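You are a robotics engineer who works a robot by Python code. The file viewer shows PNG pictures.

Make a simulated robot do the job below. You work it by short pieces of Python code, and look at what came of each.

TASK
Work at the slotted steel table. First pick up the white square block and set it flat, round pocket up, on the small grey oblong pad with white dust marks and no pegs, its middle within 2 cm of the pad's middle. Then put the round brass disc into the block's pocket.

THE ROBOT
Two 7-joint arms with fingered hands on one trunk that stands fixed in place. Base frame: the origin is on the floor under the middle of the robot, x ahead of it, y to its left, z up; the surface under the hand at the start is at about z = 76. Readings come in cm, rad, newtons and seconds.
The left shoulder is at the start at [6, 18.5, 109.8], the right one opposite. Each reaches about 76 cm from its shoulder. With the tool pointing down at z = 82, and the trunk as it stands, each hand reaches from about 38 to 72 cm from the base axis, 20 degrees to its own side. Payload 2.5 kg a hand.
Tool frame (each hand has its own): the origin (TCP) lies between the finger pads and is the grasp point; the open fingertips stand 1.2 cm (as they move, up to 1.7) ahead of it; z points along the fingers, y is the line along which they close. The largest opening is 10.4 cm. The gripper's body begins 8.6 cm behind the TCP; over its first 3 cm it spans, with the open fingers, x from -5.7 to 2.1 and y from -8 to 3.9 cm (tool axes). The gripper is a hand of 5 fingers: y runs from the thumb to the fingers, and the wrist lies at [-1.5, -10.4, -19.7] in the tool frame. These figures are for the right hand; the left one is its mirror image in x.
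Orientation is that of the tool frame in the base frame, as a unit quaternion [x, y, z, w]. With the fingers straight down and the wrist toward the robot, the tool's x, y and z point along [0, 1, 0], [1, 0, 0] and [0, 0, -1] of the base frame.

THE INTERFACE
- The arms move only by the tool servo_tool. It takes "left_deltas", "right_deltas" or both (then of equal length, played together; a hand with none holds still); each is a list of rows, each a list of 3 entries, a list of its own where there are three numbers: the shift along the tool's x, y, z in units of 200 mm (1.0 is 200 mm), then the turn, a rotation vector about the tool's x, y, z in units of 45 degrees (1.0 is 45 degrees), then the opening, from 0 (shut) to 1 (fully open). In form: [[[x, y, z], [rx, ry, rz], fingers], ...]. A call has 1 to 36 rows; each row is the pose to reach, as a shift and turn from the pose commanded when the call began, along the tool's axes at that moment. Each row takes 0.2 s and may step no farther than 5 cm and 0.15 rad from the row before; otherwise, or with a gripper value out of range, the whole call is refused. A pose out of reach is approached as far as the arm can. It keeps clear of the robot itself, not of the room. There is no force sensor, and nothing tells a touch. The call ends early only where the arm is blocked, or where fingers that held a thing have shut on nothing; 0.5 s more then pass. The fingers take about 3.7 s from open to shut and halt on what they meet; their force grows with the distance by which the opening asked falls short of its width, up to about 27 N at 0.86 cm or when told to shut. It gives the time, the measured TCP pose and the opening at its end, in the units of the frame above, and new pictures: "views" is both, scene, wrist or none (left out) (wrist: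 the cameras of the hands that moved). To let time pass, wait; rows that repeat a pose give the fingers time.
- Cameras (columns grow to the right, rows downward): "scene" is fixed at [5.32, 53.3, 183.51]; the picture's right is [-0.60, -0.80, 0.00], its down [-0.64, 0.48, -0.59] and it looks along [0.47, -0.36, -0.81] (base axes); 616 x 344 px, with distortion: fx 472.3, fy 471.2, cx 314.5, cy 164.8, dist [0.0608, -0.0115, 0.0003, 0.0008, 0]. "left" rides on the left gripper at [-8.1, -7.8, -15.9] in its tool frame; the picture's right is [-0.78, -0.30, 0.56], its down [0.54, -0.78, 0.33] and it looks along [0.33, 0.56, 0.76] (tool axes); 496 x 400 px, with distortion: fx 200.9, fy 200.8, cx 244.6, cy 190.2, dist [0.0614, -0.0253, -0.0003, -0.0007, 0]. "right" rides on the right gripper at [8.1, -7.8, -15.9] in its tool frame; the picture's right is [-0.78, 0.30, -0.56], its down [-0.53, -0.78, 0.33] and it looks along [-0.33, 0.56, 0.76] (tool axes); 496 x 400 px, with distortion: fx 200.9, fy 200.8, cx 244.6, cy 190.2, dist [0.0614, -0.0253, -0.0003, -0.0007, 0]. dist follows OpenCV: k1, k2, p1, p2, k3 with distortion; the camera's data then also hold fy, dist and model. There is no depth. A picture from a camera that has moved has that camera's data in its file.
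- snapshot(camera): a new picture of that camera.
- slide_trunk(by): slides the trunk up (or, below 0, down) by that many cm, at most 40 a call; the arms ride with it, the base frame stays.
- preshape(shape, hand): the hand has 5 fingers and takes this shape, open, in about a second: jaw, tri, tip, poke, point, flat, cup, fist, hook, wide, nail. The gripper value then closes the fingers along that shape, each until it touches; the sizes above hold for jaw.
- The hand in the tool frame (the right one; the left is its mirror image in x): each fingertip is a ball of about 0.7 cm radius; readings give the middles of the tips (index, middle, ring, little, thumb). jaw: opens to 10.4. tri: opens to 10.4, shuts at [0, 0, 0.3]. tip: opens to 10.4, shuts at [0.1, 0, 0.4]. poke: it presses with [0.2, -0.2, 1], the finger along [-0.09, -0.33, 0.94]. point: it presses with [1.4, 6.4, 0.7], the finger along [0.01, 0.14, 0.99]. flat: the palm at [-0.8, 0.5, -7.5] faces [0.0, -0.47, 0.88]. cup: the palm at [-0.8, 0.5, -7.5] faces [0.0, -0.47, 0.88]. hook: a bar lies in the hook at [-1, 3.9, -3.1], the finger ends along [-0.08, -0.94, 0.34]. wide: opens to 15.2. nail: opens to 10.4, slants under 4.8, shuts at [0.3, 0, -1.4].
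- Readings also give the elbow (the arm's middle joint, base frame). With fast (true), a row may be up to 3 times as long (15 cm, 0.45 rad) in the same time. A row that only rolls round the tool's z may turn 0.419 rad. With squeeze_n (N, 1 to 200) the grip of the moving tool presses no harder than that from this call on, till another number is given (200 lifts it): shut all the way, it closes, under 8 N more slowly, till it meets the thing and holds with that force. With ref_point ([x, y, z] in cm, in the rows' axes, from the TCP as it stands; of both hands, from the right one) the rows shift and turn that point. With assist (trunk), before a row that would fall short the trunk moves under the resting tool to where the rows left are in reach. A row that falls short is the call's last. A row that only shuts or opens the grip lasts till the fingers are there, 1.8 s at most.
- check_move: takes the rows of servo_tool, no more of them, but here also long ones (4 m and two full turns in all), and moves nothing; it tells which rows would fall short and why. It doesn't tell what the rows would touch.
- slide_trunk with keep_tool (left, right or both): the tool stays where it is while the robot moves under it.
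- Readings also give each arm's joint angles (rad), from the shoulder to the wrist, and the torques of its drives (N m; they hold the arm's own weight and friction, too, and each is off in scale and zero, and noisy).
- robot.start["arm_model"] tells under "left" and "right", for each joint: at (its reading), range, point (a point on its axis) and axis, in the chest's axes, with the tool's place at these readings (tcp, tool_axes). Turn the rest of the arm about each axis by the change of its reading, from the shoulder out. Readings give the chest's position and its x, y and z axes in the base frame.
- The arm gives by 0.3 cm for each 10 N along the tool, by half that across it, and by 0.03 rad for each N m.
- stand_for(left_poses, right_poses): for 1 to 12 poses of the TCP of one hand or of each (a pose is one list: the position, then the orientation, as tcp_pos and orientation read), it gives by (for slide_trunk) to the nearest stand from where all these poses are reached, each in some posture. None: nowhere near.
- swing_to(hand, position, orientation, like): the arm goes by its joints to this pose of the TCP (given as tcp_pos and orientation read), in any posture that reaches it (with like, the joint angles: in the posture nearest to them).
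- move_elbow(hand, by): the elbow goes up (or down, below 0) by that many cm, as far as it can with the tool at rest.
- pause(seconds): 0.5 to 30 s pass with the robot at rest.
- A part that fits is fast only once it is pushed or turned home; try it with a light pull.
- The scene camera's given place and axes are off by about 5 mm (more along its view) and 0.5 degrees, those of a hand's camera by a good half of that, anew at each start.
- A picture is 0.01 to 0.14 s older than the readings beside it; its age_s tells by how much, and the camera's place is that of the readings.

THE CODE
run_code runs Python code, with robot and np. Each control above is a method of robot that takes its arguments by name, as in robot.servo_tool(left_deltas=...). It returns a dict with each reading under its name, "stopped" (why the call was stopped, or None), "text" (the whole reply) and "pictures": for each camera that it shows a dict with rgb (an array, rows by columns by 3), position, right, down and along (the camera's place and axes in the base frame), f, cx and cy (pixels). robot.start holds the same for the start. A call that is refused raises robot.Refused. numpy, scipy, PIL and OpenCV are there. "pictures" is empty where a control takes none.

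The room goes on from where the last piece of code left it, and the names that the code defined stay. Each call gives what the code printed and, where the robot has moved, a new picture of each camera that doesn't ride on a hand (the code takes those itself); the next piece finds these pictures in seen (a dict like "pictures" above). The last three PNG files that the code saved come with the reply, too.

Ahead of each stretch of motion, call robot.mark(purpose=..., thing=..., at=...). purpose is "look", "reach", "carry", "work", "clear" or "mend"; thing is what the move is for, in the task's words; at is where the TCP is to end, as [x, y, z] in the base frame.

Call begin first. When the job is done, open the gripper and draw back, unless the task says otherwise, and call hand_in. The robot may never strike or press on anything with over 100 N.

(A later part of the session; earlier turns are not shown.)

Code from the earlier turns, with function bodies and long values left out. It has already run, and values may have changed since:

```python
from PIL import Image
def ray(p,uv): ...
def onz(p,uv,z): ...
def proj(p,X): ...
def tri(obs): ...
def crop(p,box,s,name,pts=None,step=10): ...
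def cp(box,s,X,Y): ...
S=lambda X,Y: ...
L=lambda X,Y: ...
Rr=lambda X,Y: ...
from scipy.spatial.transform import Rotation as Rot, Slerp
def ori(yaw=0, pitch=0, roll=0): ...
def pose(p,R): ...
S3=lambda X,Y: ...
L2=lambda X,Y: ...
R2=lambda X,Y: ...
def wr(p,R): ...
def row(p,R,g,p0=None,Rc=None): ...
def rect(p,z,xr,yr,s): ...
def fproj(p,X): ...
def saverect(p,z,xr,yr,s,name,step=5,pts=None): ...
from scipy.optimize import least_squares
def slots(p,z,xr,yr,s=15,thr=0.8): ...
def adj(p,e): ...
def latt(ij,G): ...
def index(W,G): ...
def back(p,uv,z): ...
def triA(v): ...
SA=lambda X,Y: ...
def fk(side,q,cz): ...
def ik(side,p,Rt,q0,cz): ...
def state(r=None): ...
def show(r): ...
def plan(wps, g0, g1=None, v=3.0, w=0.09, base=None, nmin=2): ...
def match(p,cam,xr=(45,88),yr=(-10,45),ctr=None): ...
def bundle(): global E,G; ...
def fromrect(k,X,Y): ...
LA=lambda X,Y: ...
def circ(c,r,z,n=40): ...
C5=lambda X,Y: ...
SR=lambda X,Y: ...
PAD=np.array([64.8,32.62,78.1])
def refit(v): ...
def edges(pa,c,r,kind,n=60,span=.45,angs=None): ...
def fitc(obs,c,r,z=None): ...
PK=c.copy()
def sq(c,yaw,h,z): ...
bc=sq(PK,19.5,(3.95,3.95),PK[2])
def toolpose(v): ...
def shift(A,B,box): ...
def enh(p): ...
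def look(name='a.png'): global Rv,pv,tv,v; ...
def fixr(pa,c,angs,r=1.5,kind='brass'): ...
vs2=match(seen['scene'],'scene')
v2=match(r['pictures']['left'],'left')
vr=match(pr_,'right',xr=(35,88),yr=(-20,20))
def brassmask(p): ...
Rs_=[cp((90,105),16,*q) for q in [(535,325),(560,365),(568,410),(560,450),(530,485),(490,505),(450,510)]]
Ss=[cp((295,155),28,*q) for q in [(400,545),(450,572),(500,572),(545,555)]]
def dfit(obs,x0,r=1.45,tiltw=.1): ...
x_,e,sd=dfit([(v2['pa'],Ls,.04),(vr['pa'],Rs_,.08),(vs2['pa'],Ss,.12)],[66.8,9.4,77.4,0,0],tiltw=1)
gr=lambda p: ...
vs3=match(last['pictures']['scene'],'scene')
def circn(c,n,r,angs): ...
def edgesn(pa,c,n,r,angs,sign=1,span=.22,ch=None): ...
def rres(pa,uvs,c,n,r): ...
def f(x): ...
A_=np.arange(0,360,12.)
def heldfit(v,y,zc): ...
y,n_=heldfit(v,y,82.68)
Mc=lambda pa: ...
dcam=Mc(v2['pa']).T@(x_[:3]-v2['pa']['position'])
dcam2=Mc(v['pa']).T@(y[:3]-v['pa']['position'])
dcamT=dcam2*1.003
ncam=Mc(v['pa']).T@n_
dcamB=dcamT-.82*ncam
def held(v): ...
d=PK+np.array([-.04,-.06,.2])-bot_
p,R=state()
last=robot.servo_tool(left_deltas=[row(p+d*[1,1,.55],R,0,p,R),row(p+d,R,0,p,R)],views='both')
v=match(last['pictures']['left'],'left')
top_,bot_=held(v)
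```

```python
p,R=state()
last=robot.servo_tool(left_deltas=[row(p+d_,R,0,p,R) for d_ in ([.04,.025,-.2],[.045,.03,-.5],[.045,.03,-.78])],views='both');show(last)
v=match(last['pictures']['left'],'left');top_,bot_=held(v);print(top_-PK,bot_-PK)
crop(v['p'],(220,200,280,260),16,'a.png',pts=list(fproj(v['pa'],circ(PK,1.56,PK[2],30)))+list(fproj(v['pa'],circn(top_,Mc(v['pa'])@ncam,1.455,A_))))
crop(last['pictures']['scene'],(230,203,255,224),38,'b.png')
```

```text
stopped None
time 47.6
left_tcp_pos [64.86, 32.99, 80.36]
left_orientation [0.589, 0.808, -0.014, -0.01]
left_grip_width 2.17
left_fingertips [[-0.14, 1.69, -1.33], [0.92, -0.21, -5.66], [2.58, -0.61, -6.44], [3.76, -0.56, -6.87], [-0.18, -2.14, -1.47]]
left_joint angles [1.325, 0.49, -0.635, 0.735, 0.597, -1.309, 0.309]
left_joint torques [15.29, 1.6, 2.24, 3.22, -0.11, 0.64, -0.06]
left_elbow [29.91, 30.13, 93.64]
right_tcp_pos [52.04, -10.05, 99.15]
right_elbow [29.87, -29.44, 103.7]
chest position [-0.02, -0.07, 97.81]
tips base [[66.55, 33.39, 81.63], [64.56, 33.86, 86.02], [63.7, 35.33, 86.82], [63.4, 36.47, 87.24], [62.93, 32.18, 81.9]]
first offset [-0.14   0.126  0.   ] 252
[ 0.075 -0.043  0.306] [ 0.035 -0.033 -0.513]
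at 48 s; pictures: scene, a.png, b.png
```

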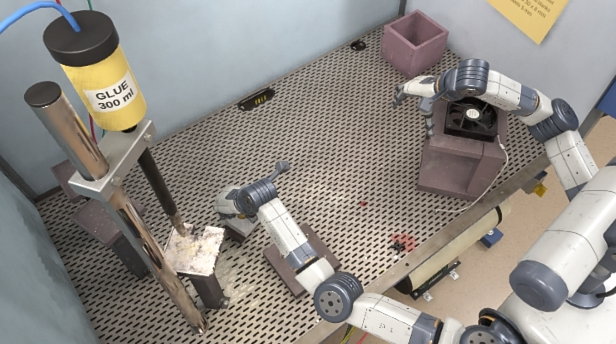

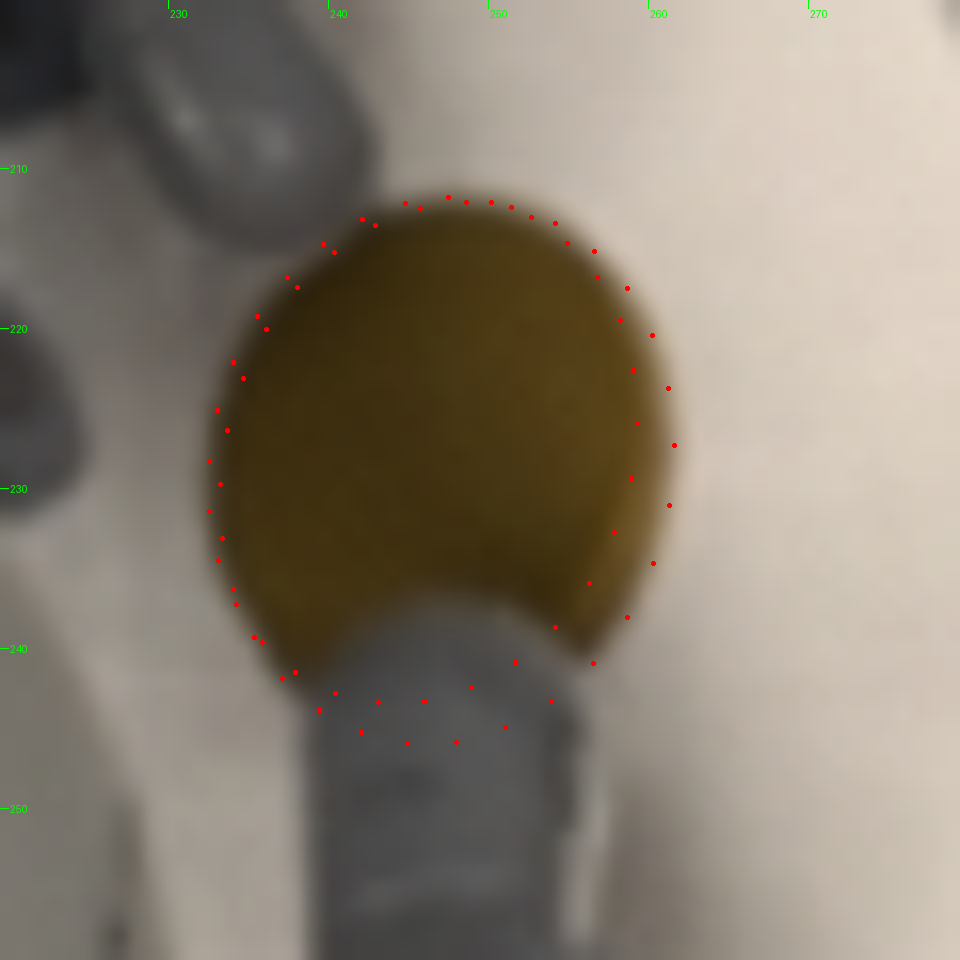

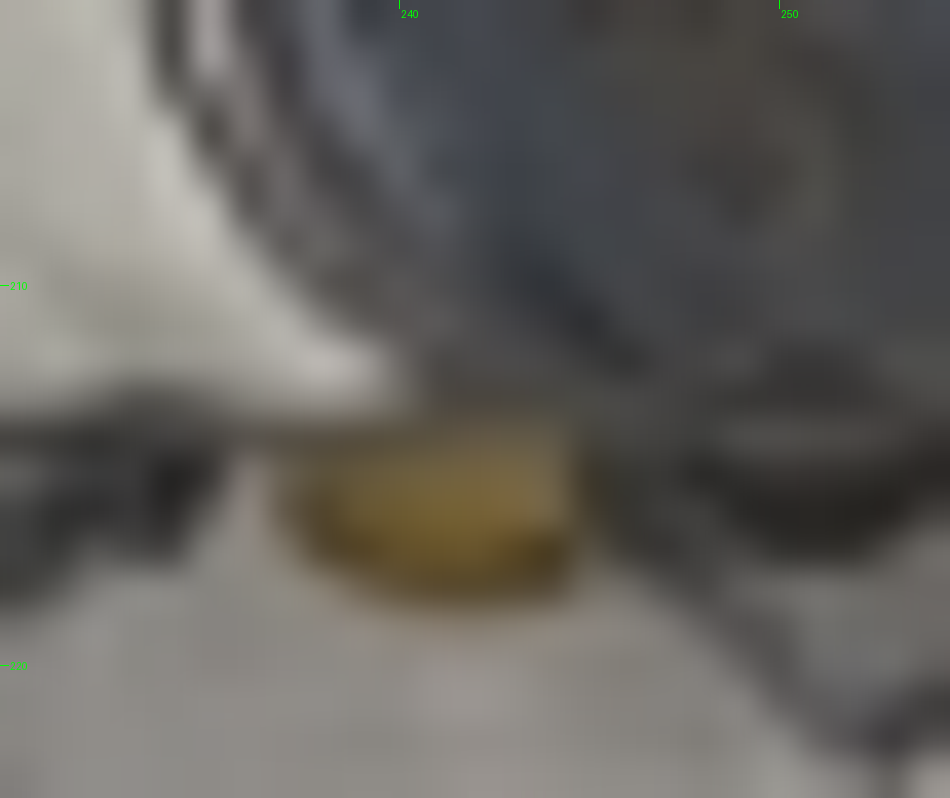

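```python
p,R=state()
robot.mark(purpose='clear',thing='round brass disc',at=[58,22,94])
rows,ps=plan([p+[0,0,4],p+[-.8,-1.5,6],R],.38,.42,v=1.5)
rows=[row(p+[0,0,.08],R,.2,p,R),row(p+[0,0,.08],R,.38,p,R)]+rows
last=robot.servo_tool(left_deltas=rows,views='both');show(last)
v=match(last['pictures']['left'],'left')
crop(v['p'],(205,185,335,305),8,'a.png',pts=list(fproj(v['pa'],circ(PK,1.56,PK[2],30)))+list(fproj(v['pa'],bc)))
crop(last['pictures']['scene'],(210,185,275,250),15,'b.png',pts=fproj(vs3['pa'],bc))
```

```text
stopped None
time 49.8
left_tcp_pos [64.13, 31.51, 86.38]
left_orientation [0.589, 0.808, -0.014, -0.01]
left_grip_width 4.42
left_fingertips [[-0.07, 2.92, -1.42], [0.97, -0.4, -4.65], [2.5, -0.75, -5.61], [3.76, -0.84, -6.12], [-0.08, -2.98, -1.46]]
left_joint angles [1.424, 0.478, -0.63, 0.794, 0.586, -1.461, 0.33]
left_joint torques [16.09, 1.14, 2.17, 2.86, -0.14, 0.53, -0.07]
left_elbow [30.44, 29.8, 96.11]
right_tcp_pos [52.04, -10.05, 99.15]
right_elbow [29.87, -29.44, 103.7]
chest position [-0.02, -0.07, 97.81]
tips base [[66.98, 32.35, 87.7], [63.6, 32.36, 91.04], [62.83, 33.72, 92.01], [62.38, 34.9, 92.52], [61.37, 30.54, 87.94]]
first offset [-0.144 -0.019  0.   ] 311
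at 50 s; pictures: scene, a.png, b.png
```

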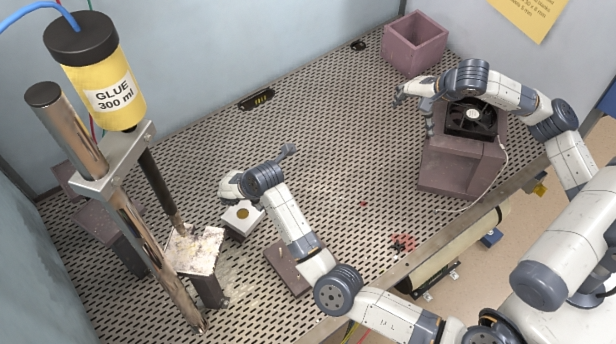

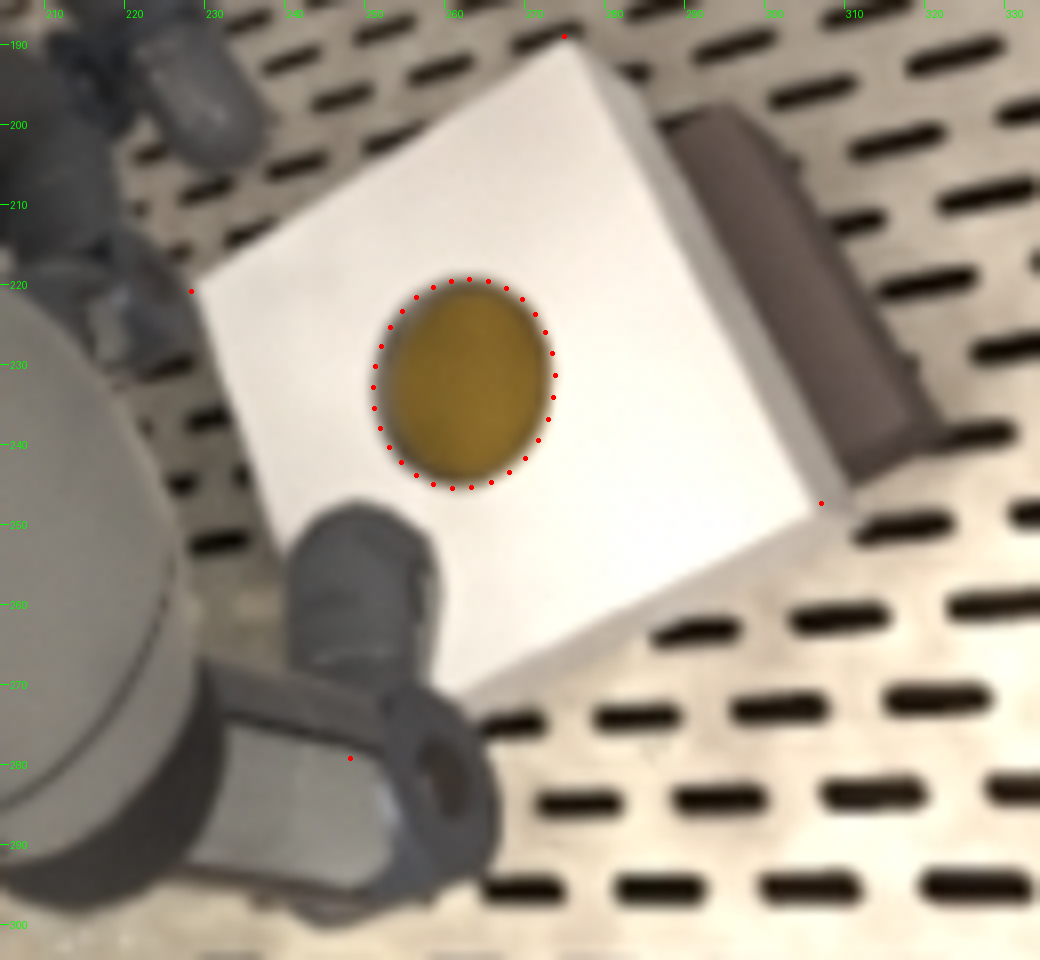

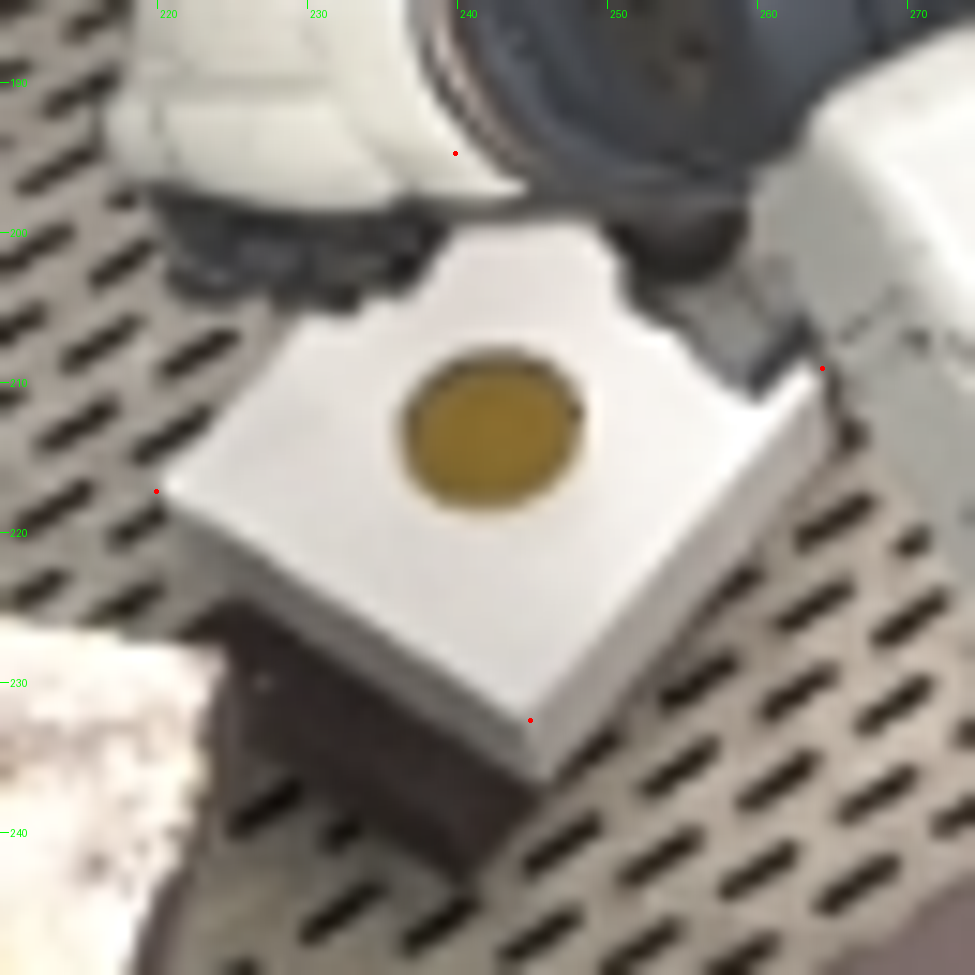

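```python
p,R=state()
rows,ps=plan([p+[-1.5,-5,4],(58,22,94),ori(10,5,0)],.42,1,v=1.8)
c=robot.check_move(left_deltas=rows)['text'];print(c)
if c.startswith('every'):
    last=robot.servo_tool(left_deltas=rows,views='both');show(last)
    sc=last['pictures']['scene']
    Image.fromarray(sc['rgb']).resize((1848,1032),Image.LANCZOS).save('a.png')
    Image.fromarray(last['pictures']['left']['rgb']).resize((992,800),Image.LANCZOS).save('b.png')
    vf=match(sc,'scene');x_,e=fitc([(w['pa'],edges(w['pa'],PK,1.56,'dark')) for w in (v,vf)],PK,1.56)
    print('block middle',x_[:3],'off pad middle',np.linalg.norm(x_[:2]-PAD[:2]))
```

```text
every row is in reach
left fingertips at the last pose, as now bent (base frame): [[60.8, 22.4, 95.7], [57.1, 22.8, 98.7], [56.4, 24.3, 99.6], [56.1, 25.4, 100.1], [55.0, 21.4, 95.3]]
stopped None
time 51.9
left_tcp_pos [58.14, 21.98, 93.96]
left_orientation [0.638, 0.769, 0.034, 0.027]
left_grip_width 9.91
left_fingertips [[-0.16, 5.81, 0.35], [0.97, -0.4, -4.65], [2.5, -0.75, -5.61], [3.76, -0.84, -6.12], [-0.04, -5.92, 0.21]]
left_joint angles [1.388, 0.539, -0.639, 1.429, 0.661, -1.778, 0.572]
left_joint torques [15.01, -0.2, 3.07, 1.69, -0.35, 0.53, -0.05]
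left_elbow [29.41, 31.61, 95.15]
right_tcp_pos [52.04, -10.04, 99.15]
right_elbow [30.18, -29.38, 103.92]
chest position [0.05, 0.02, 97.7]
tips base [[63.89, 22.9, 94.11], [57.17, 22.78, 98.56], [56.47, 24.2, 99.49], [56.1, 25.41, 99.99], [52.37, 20.86, 93.24]]
first offset [ 0.002 -0.031  0.   ] 474
block middle [64.839 32.617 80.875] off pad middle 0.03874083093049153
at 52 s; pictures: scene, a.png, b.png
```

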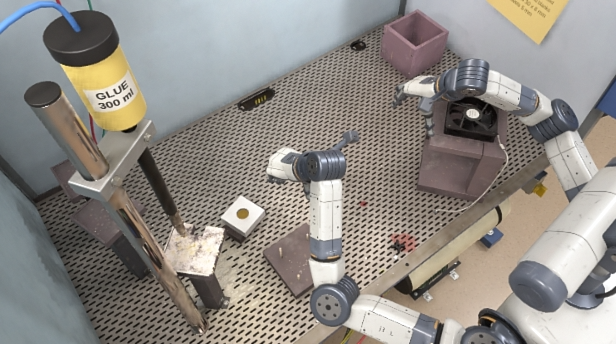

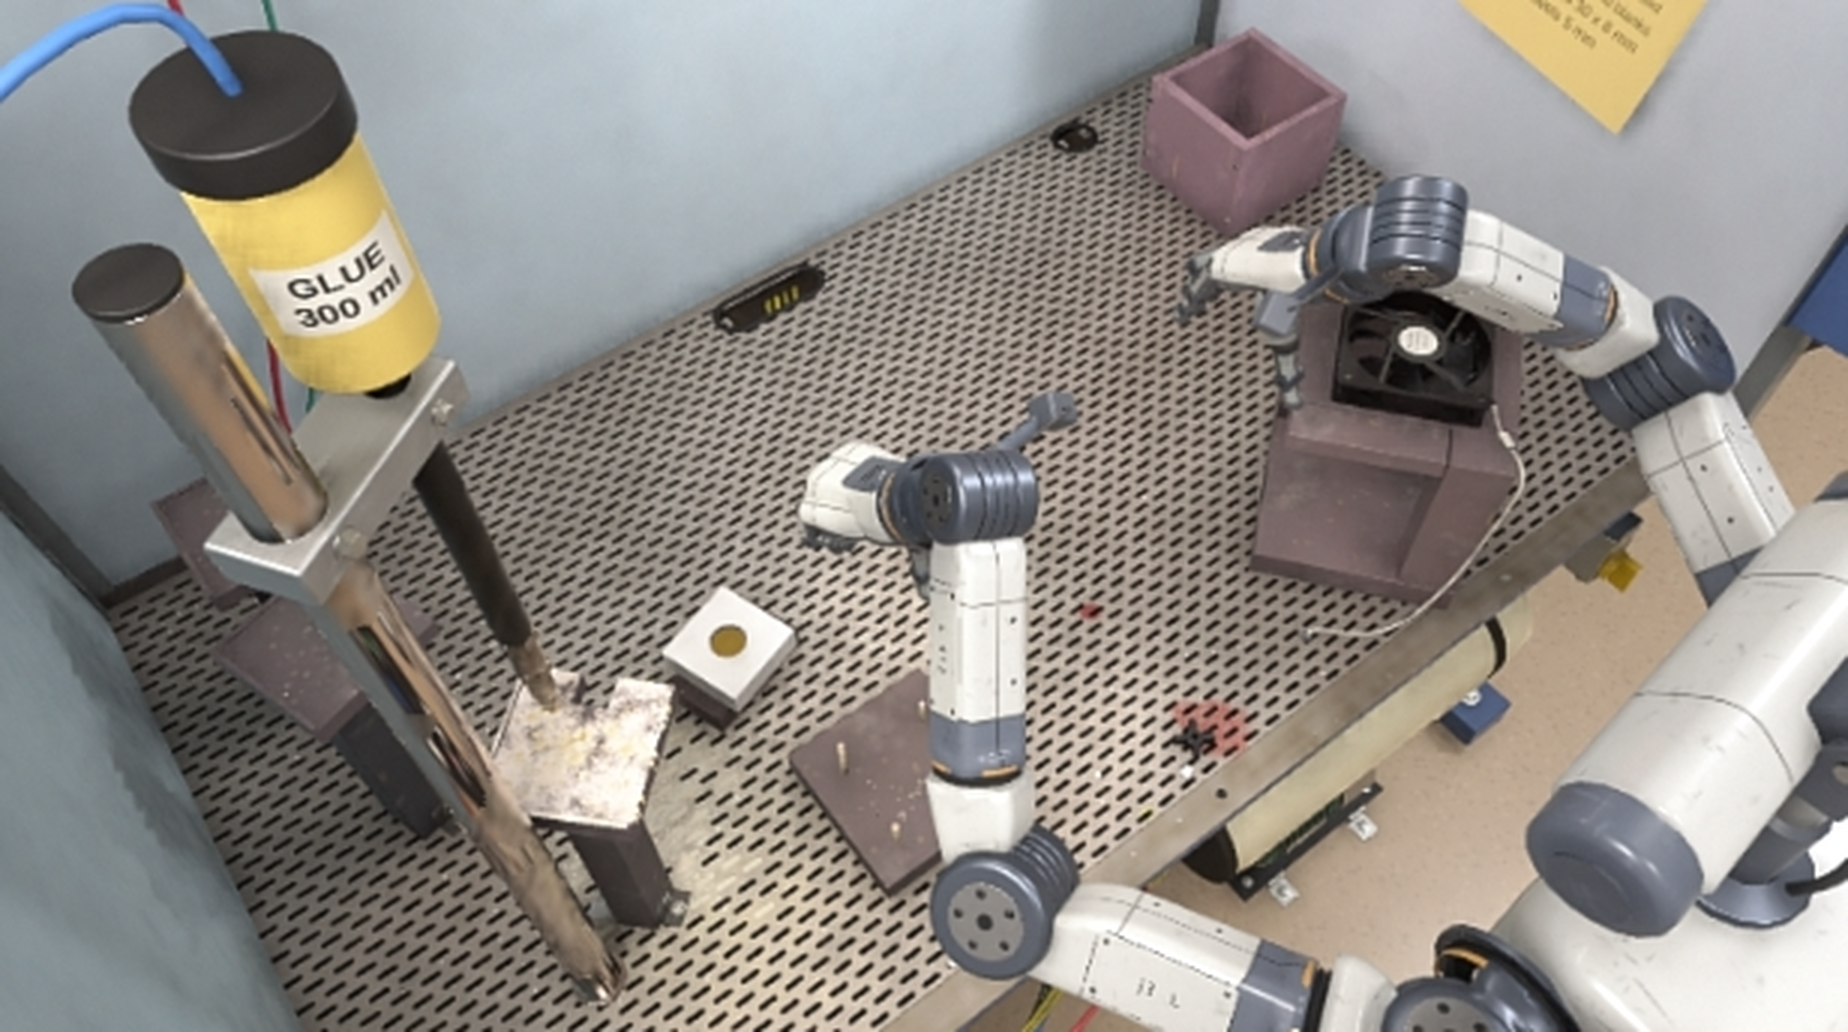

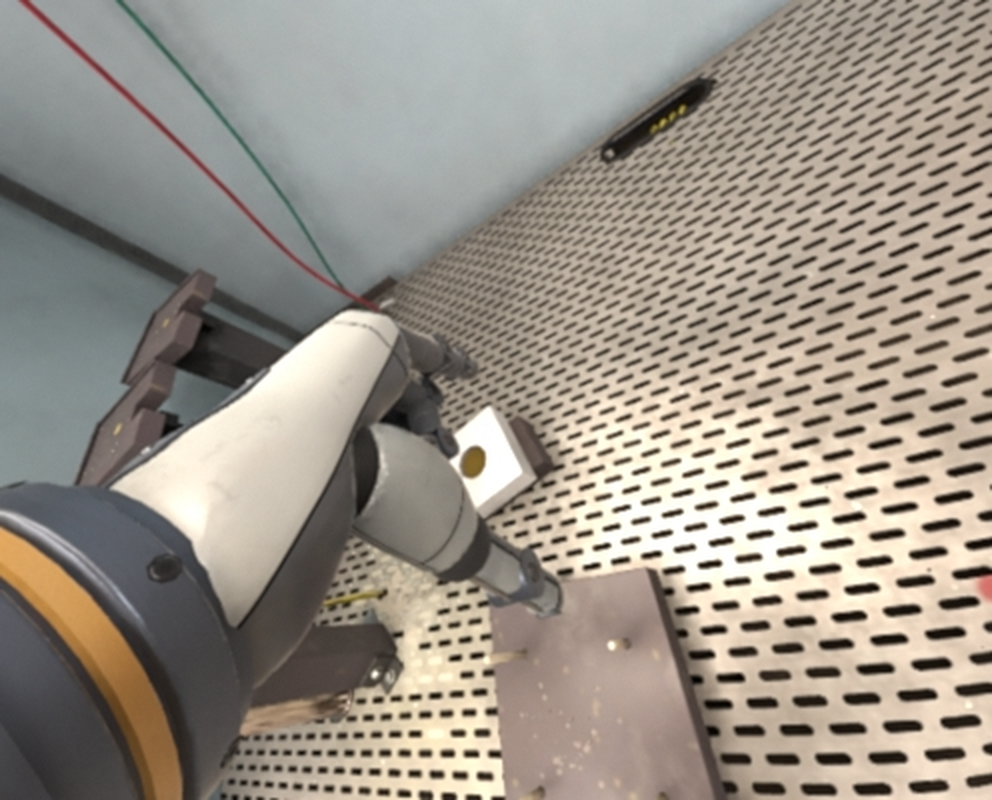

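Request:
hand_in()

```text
Handed in.
```

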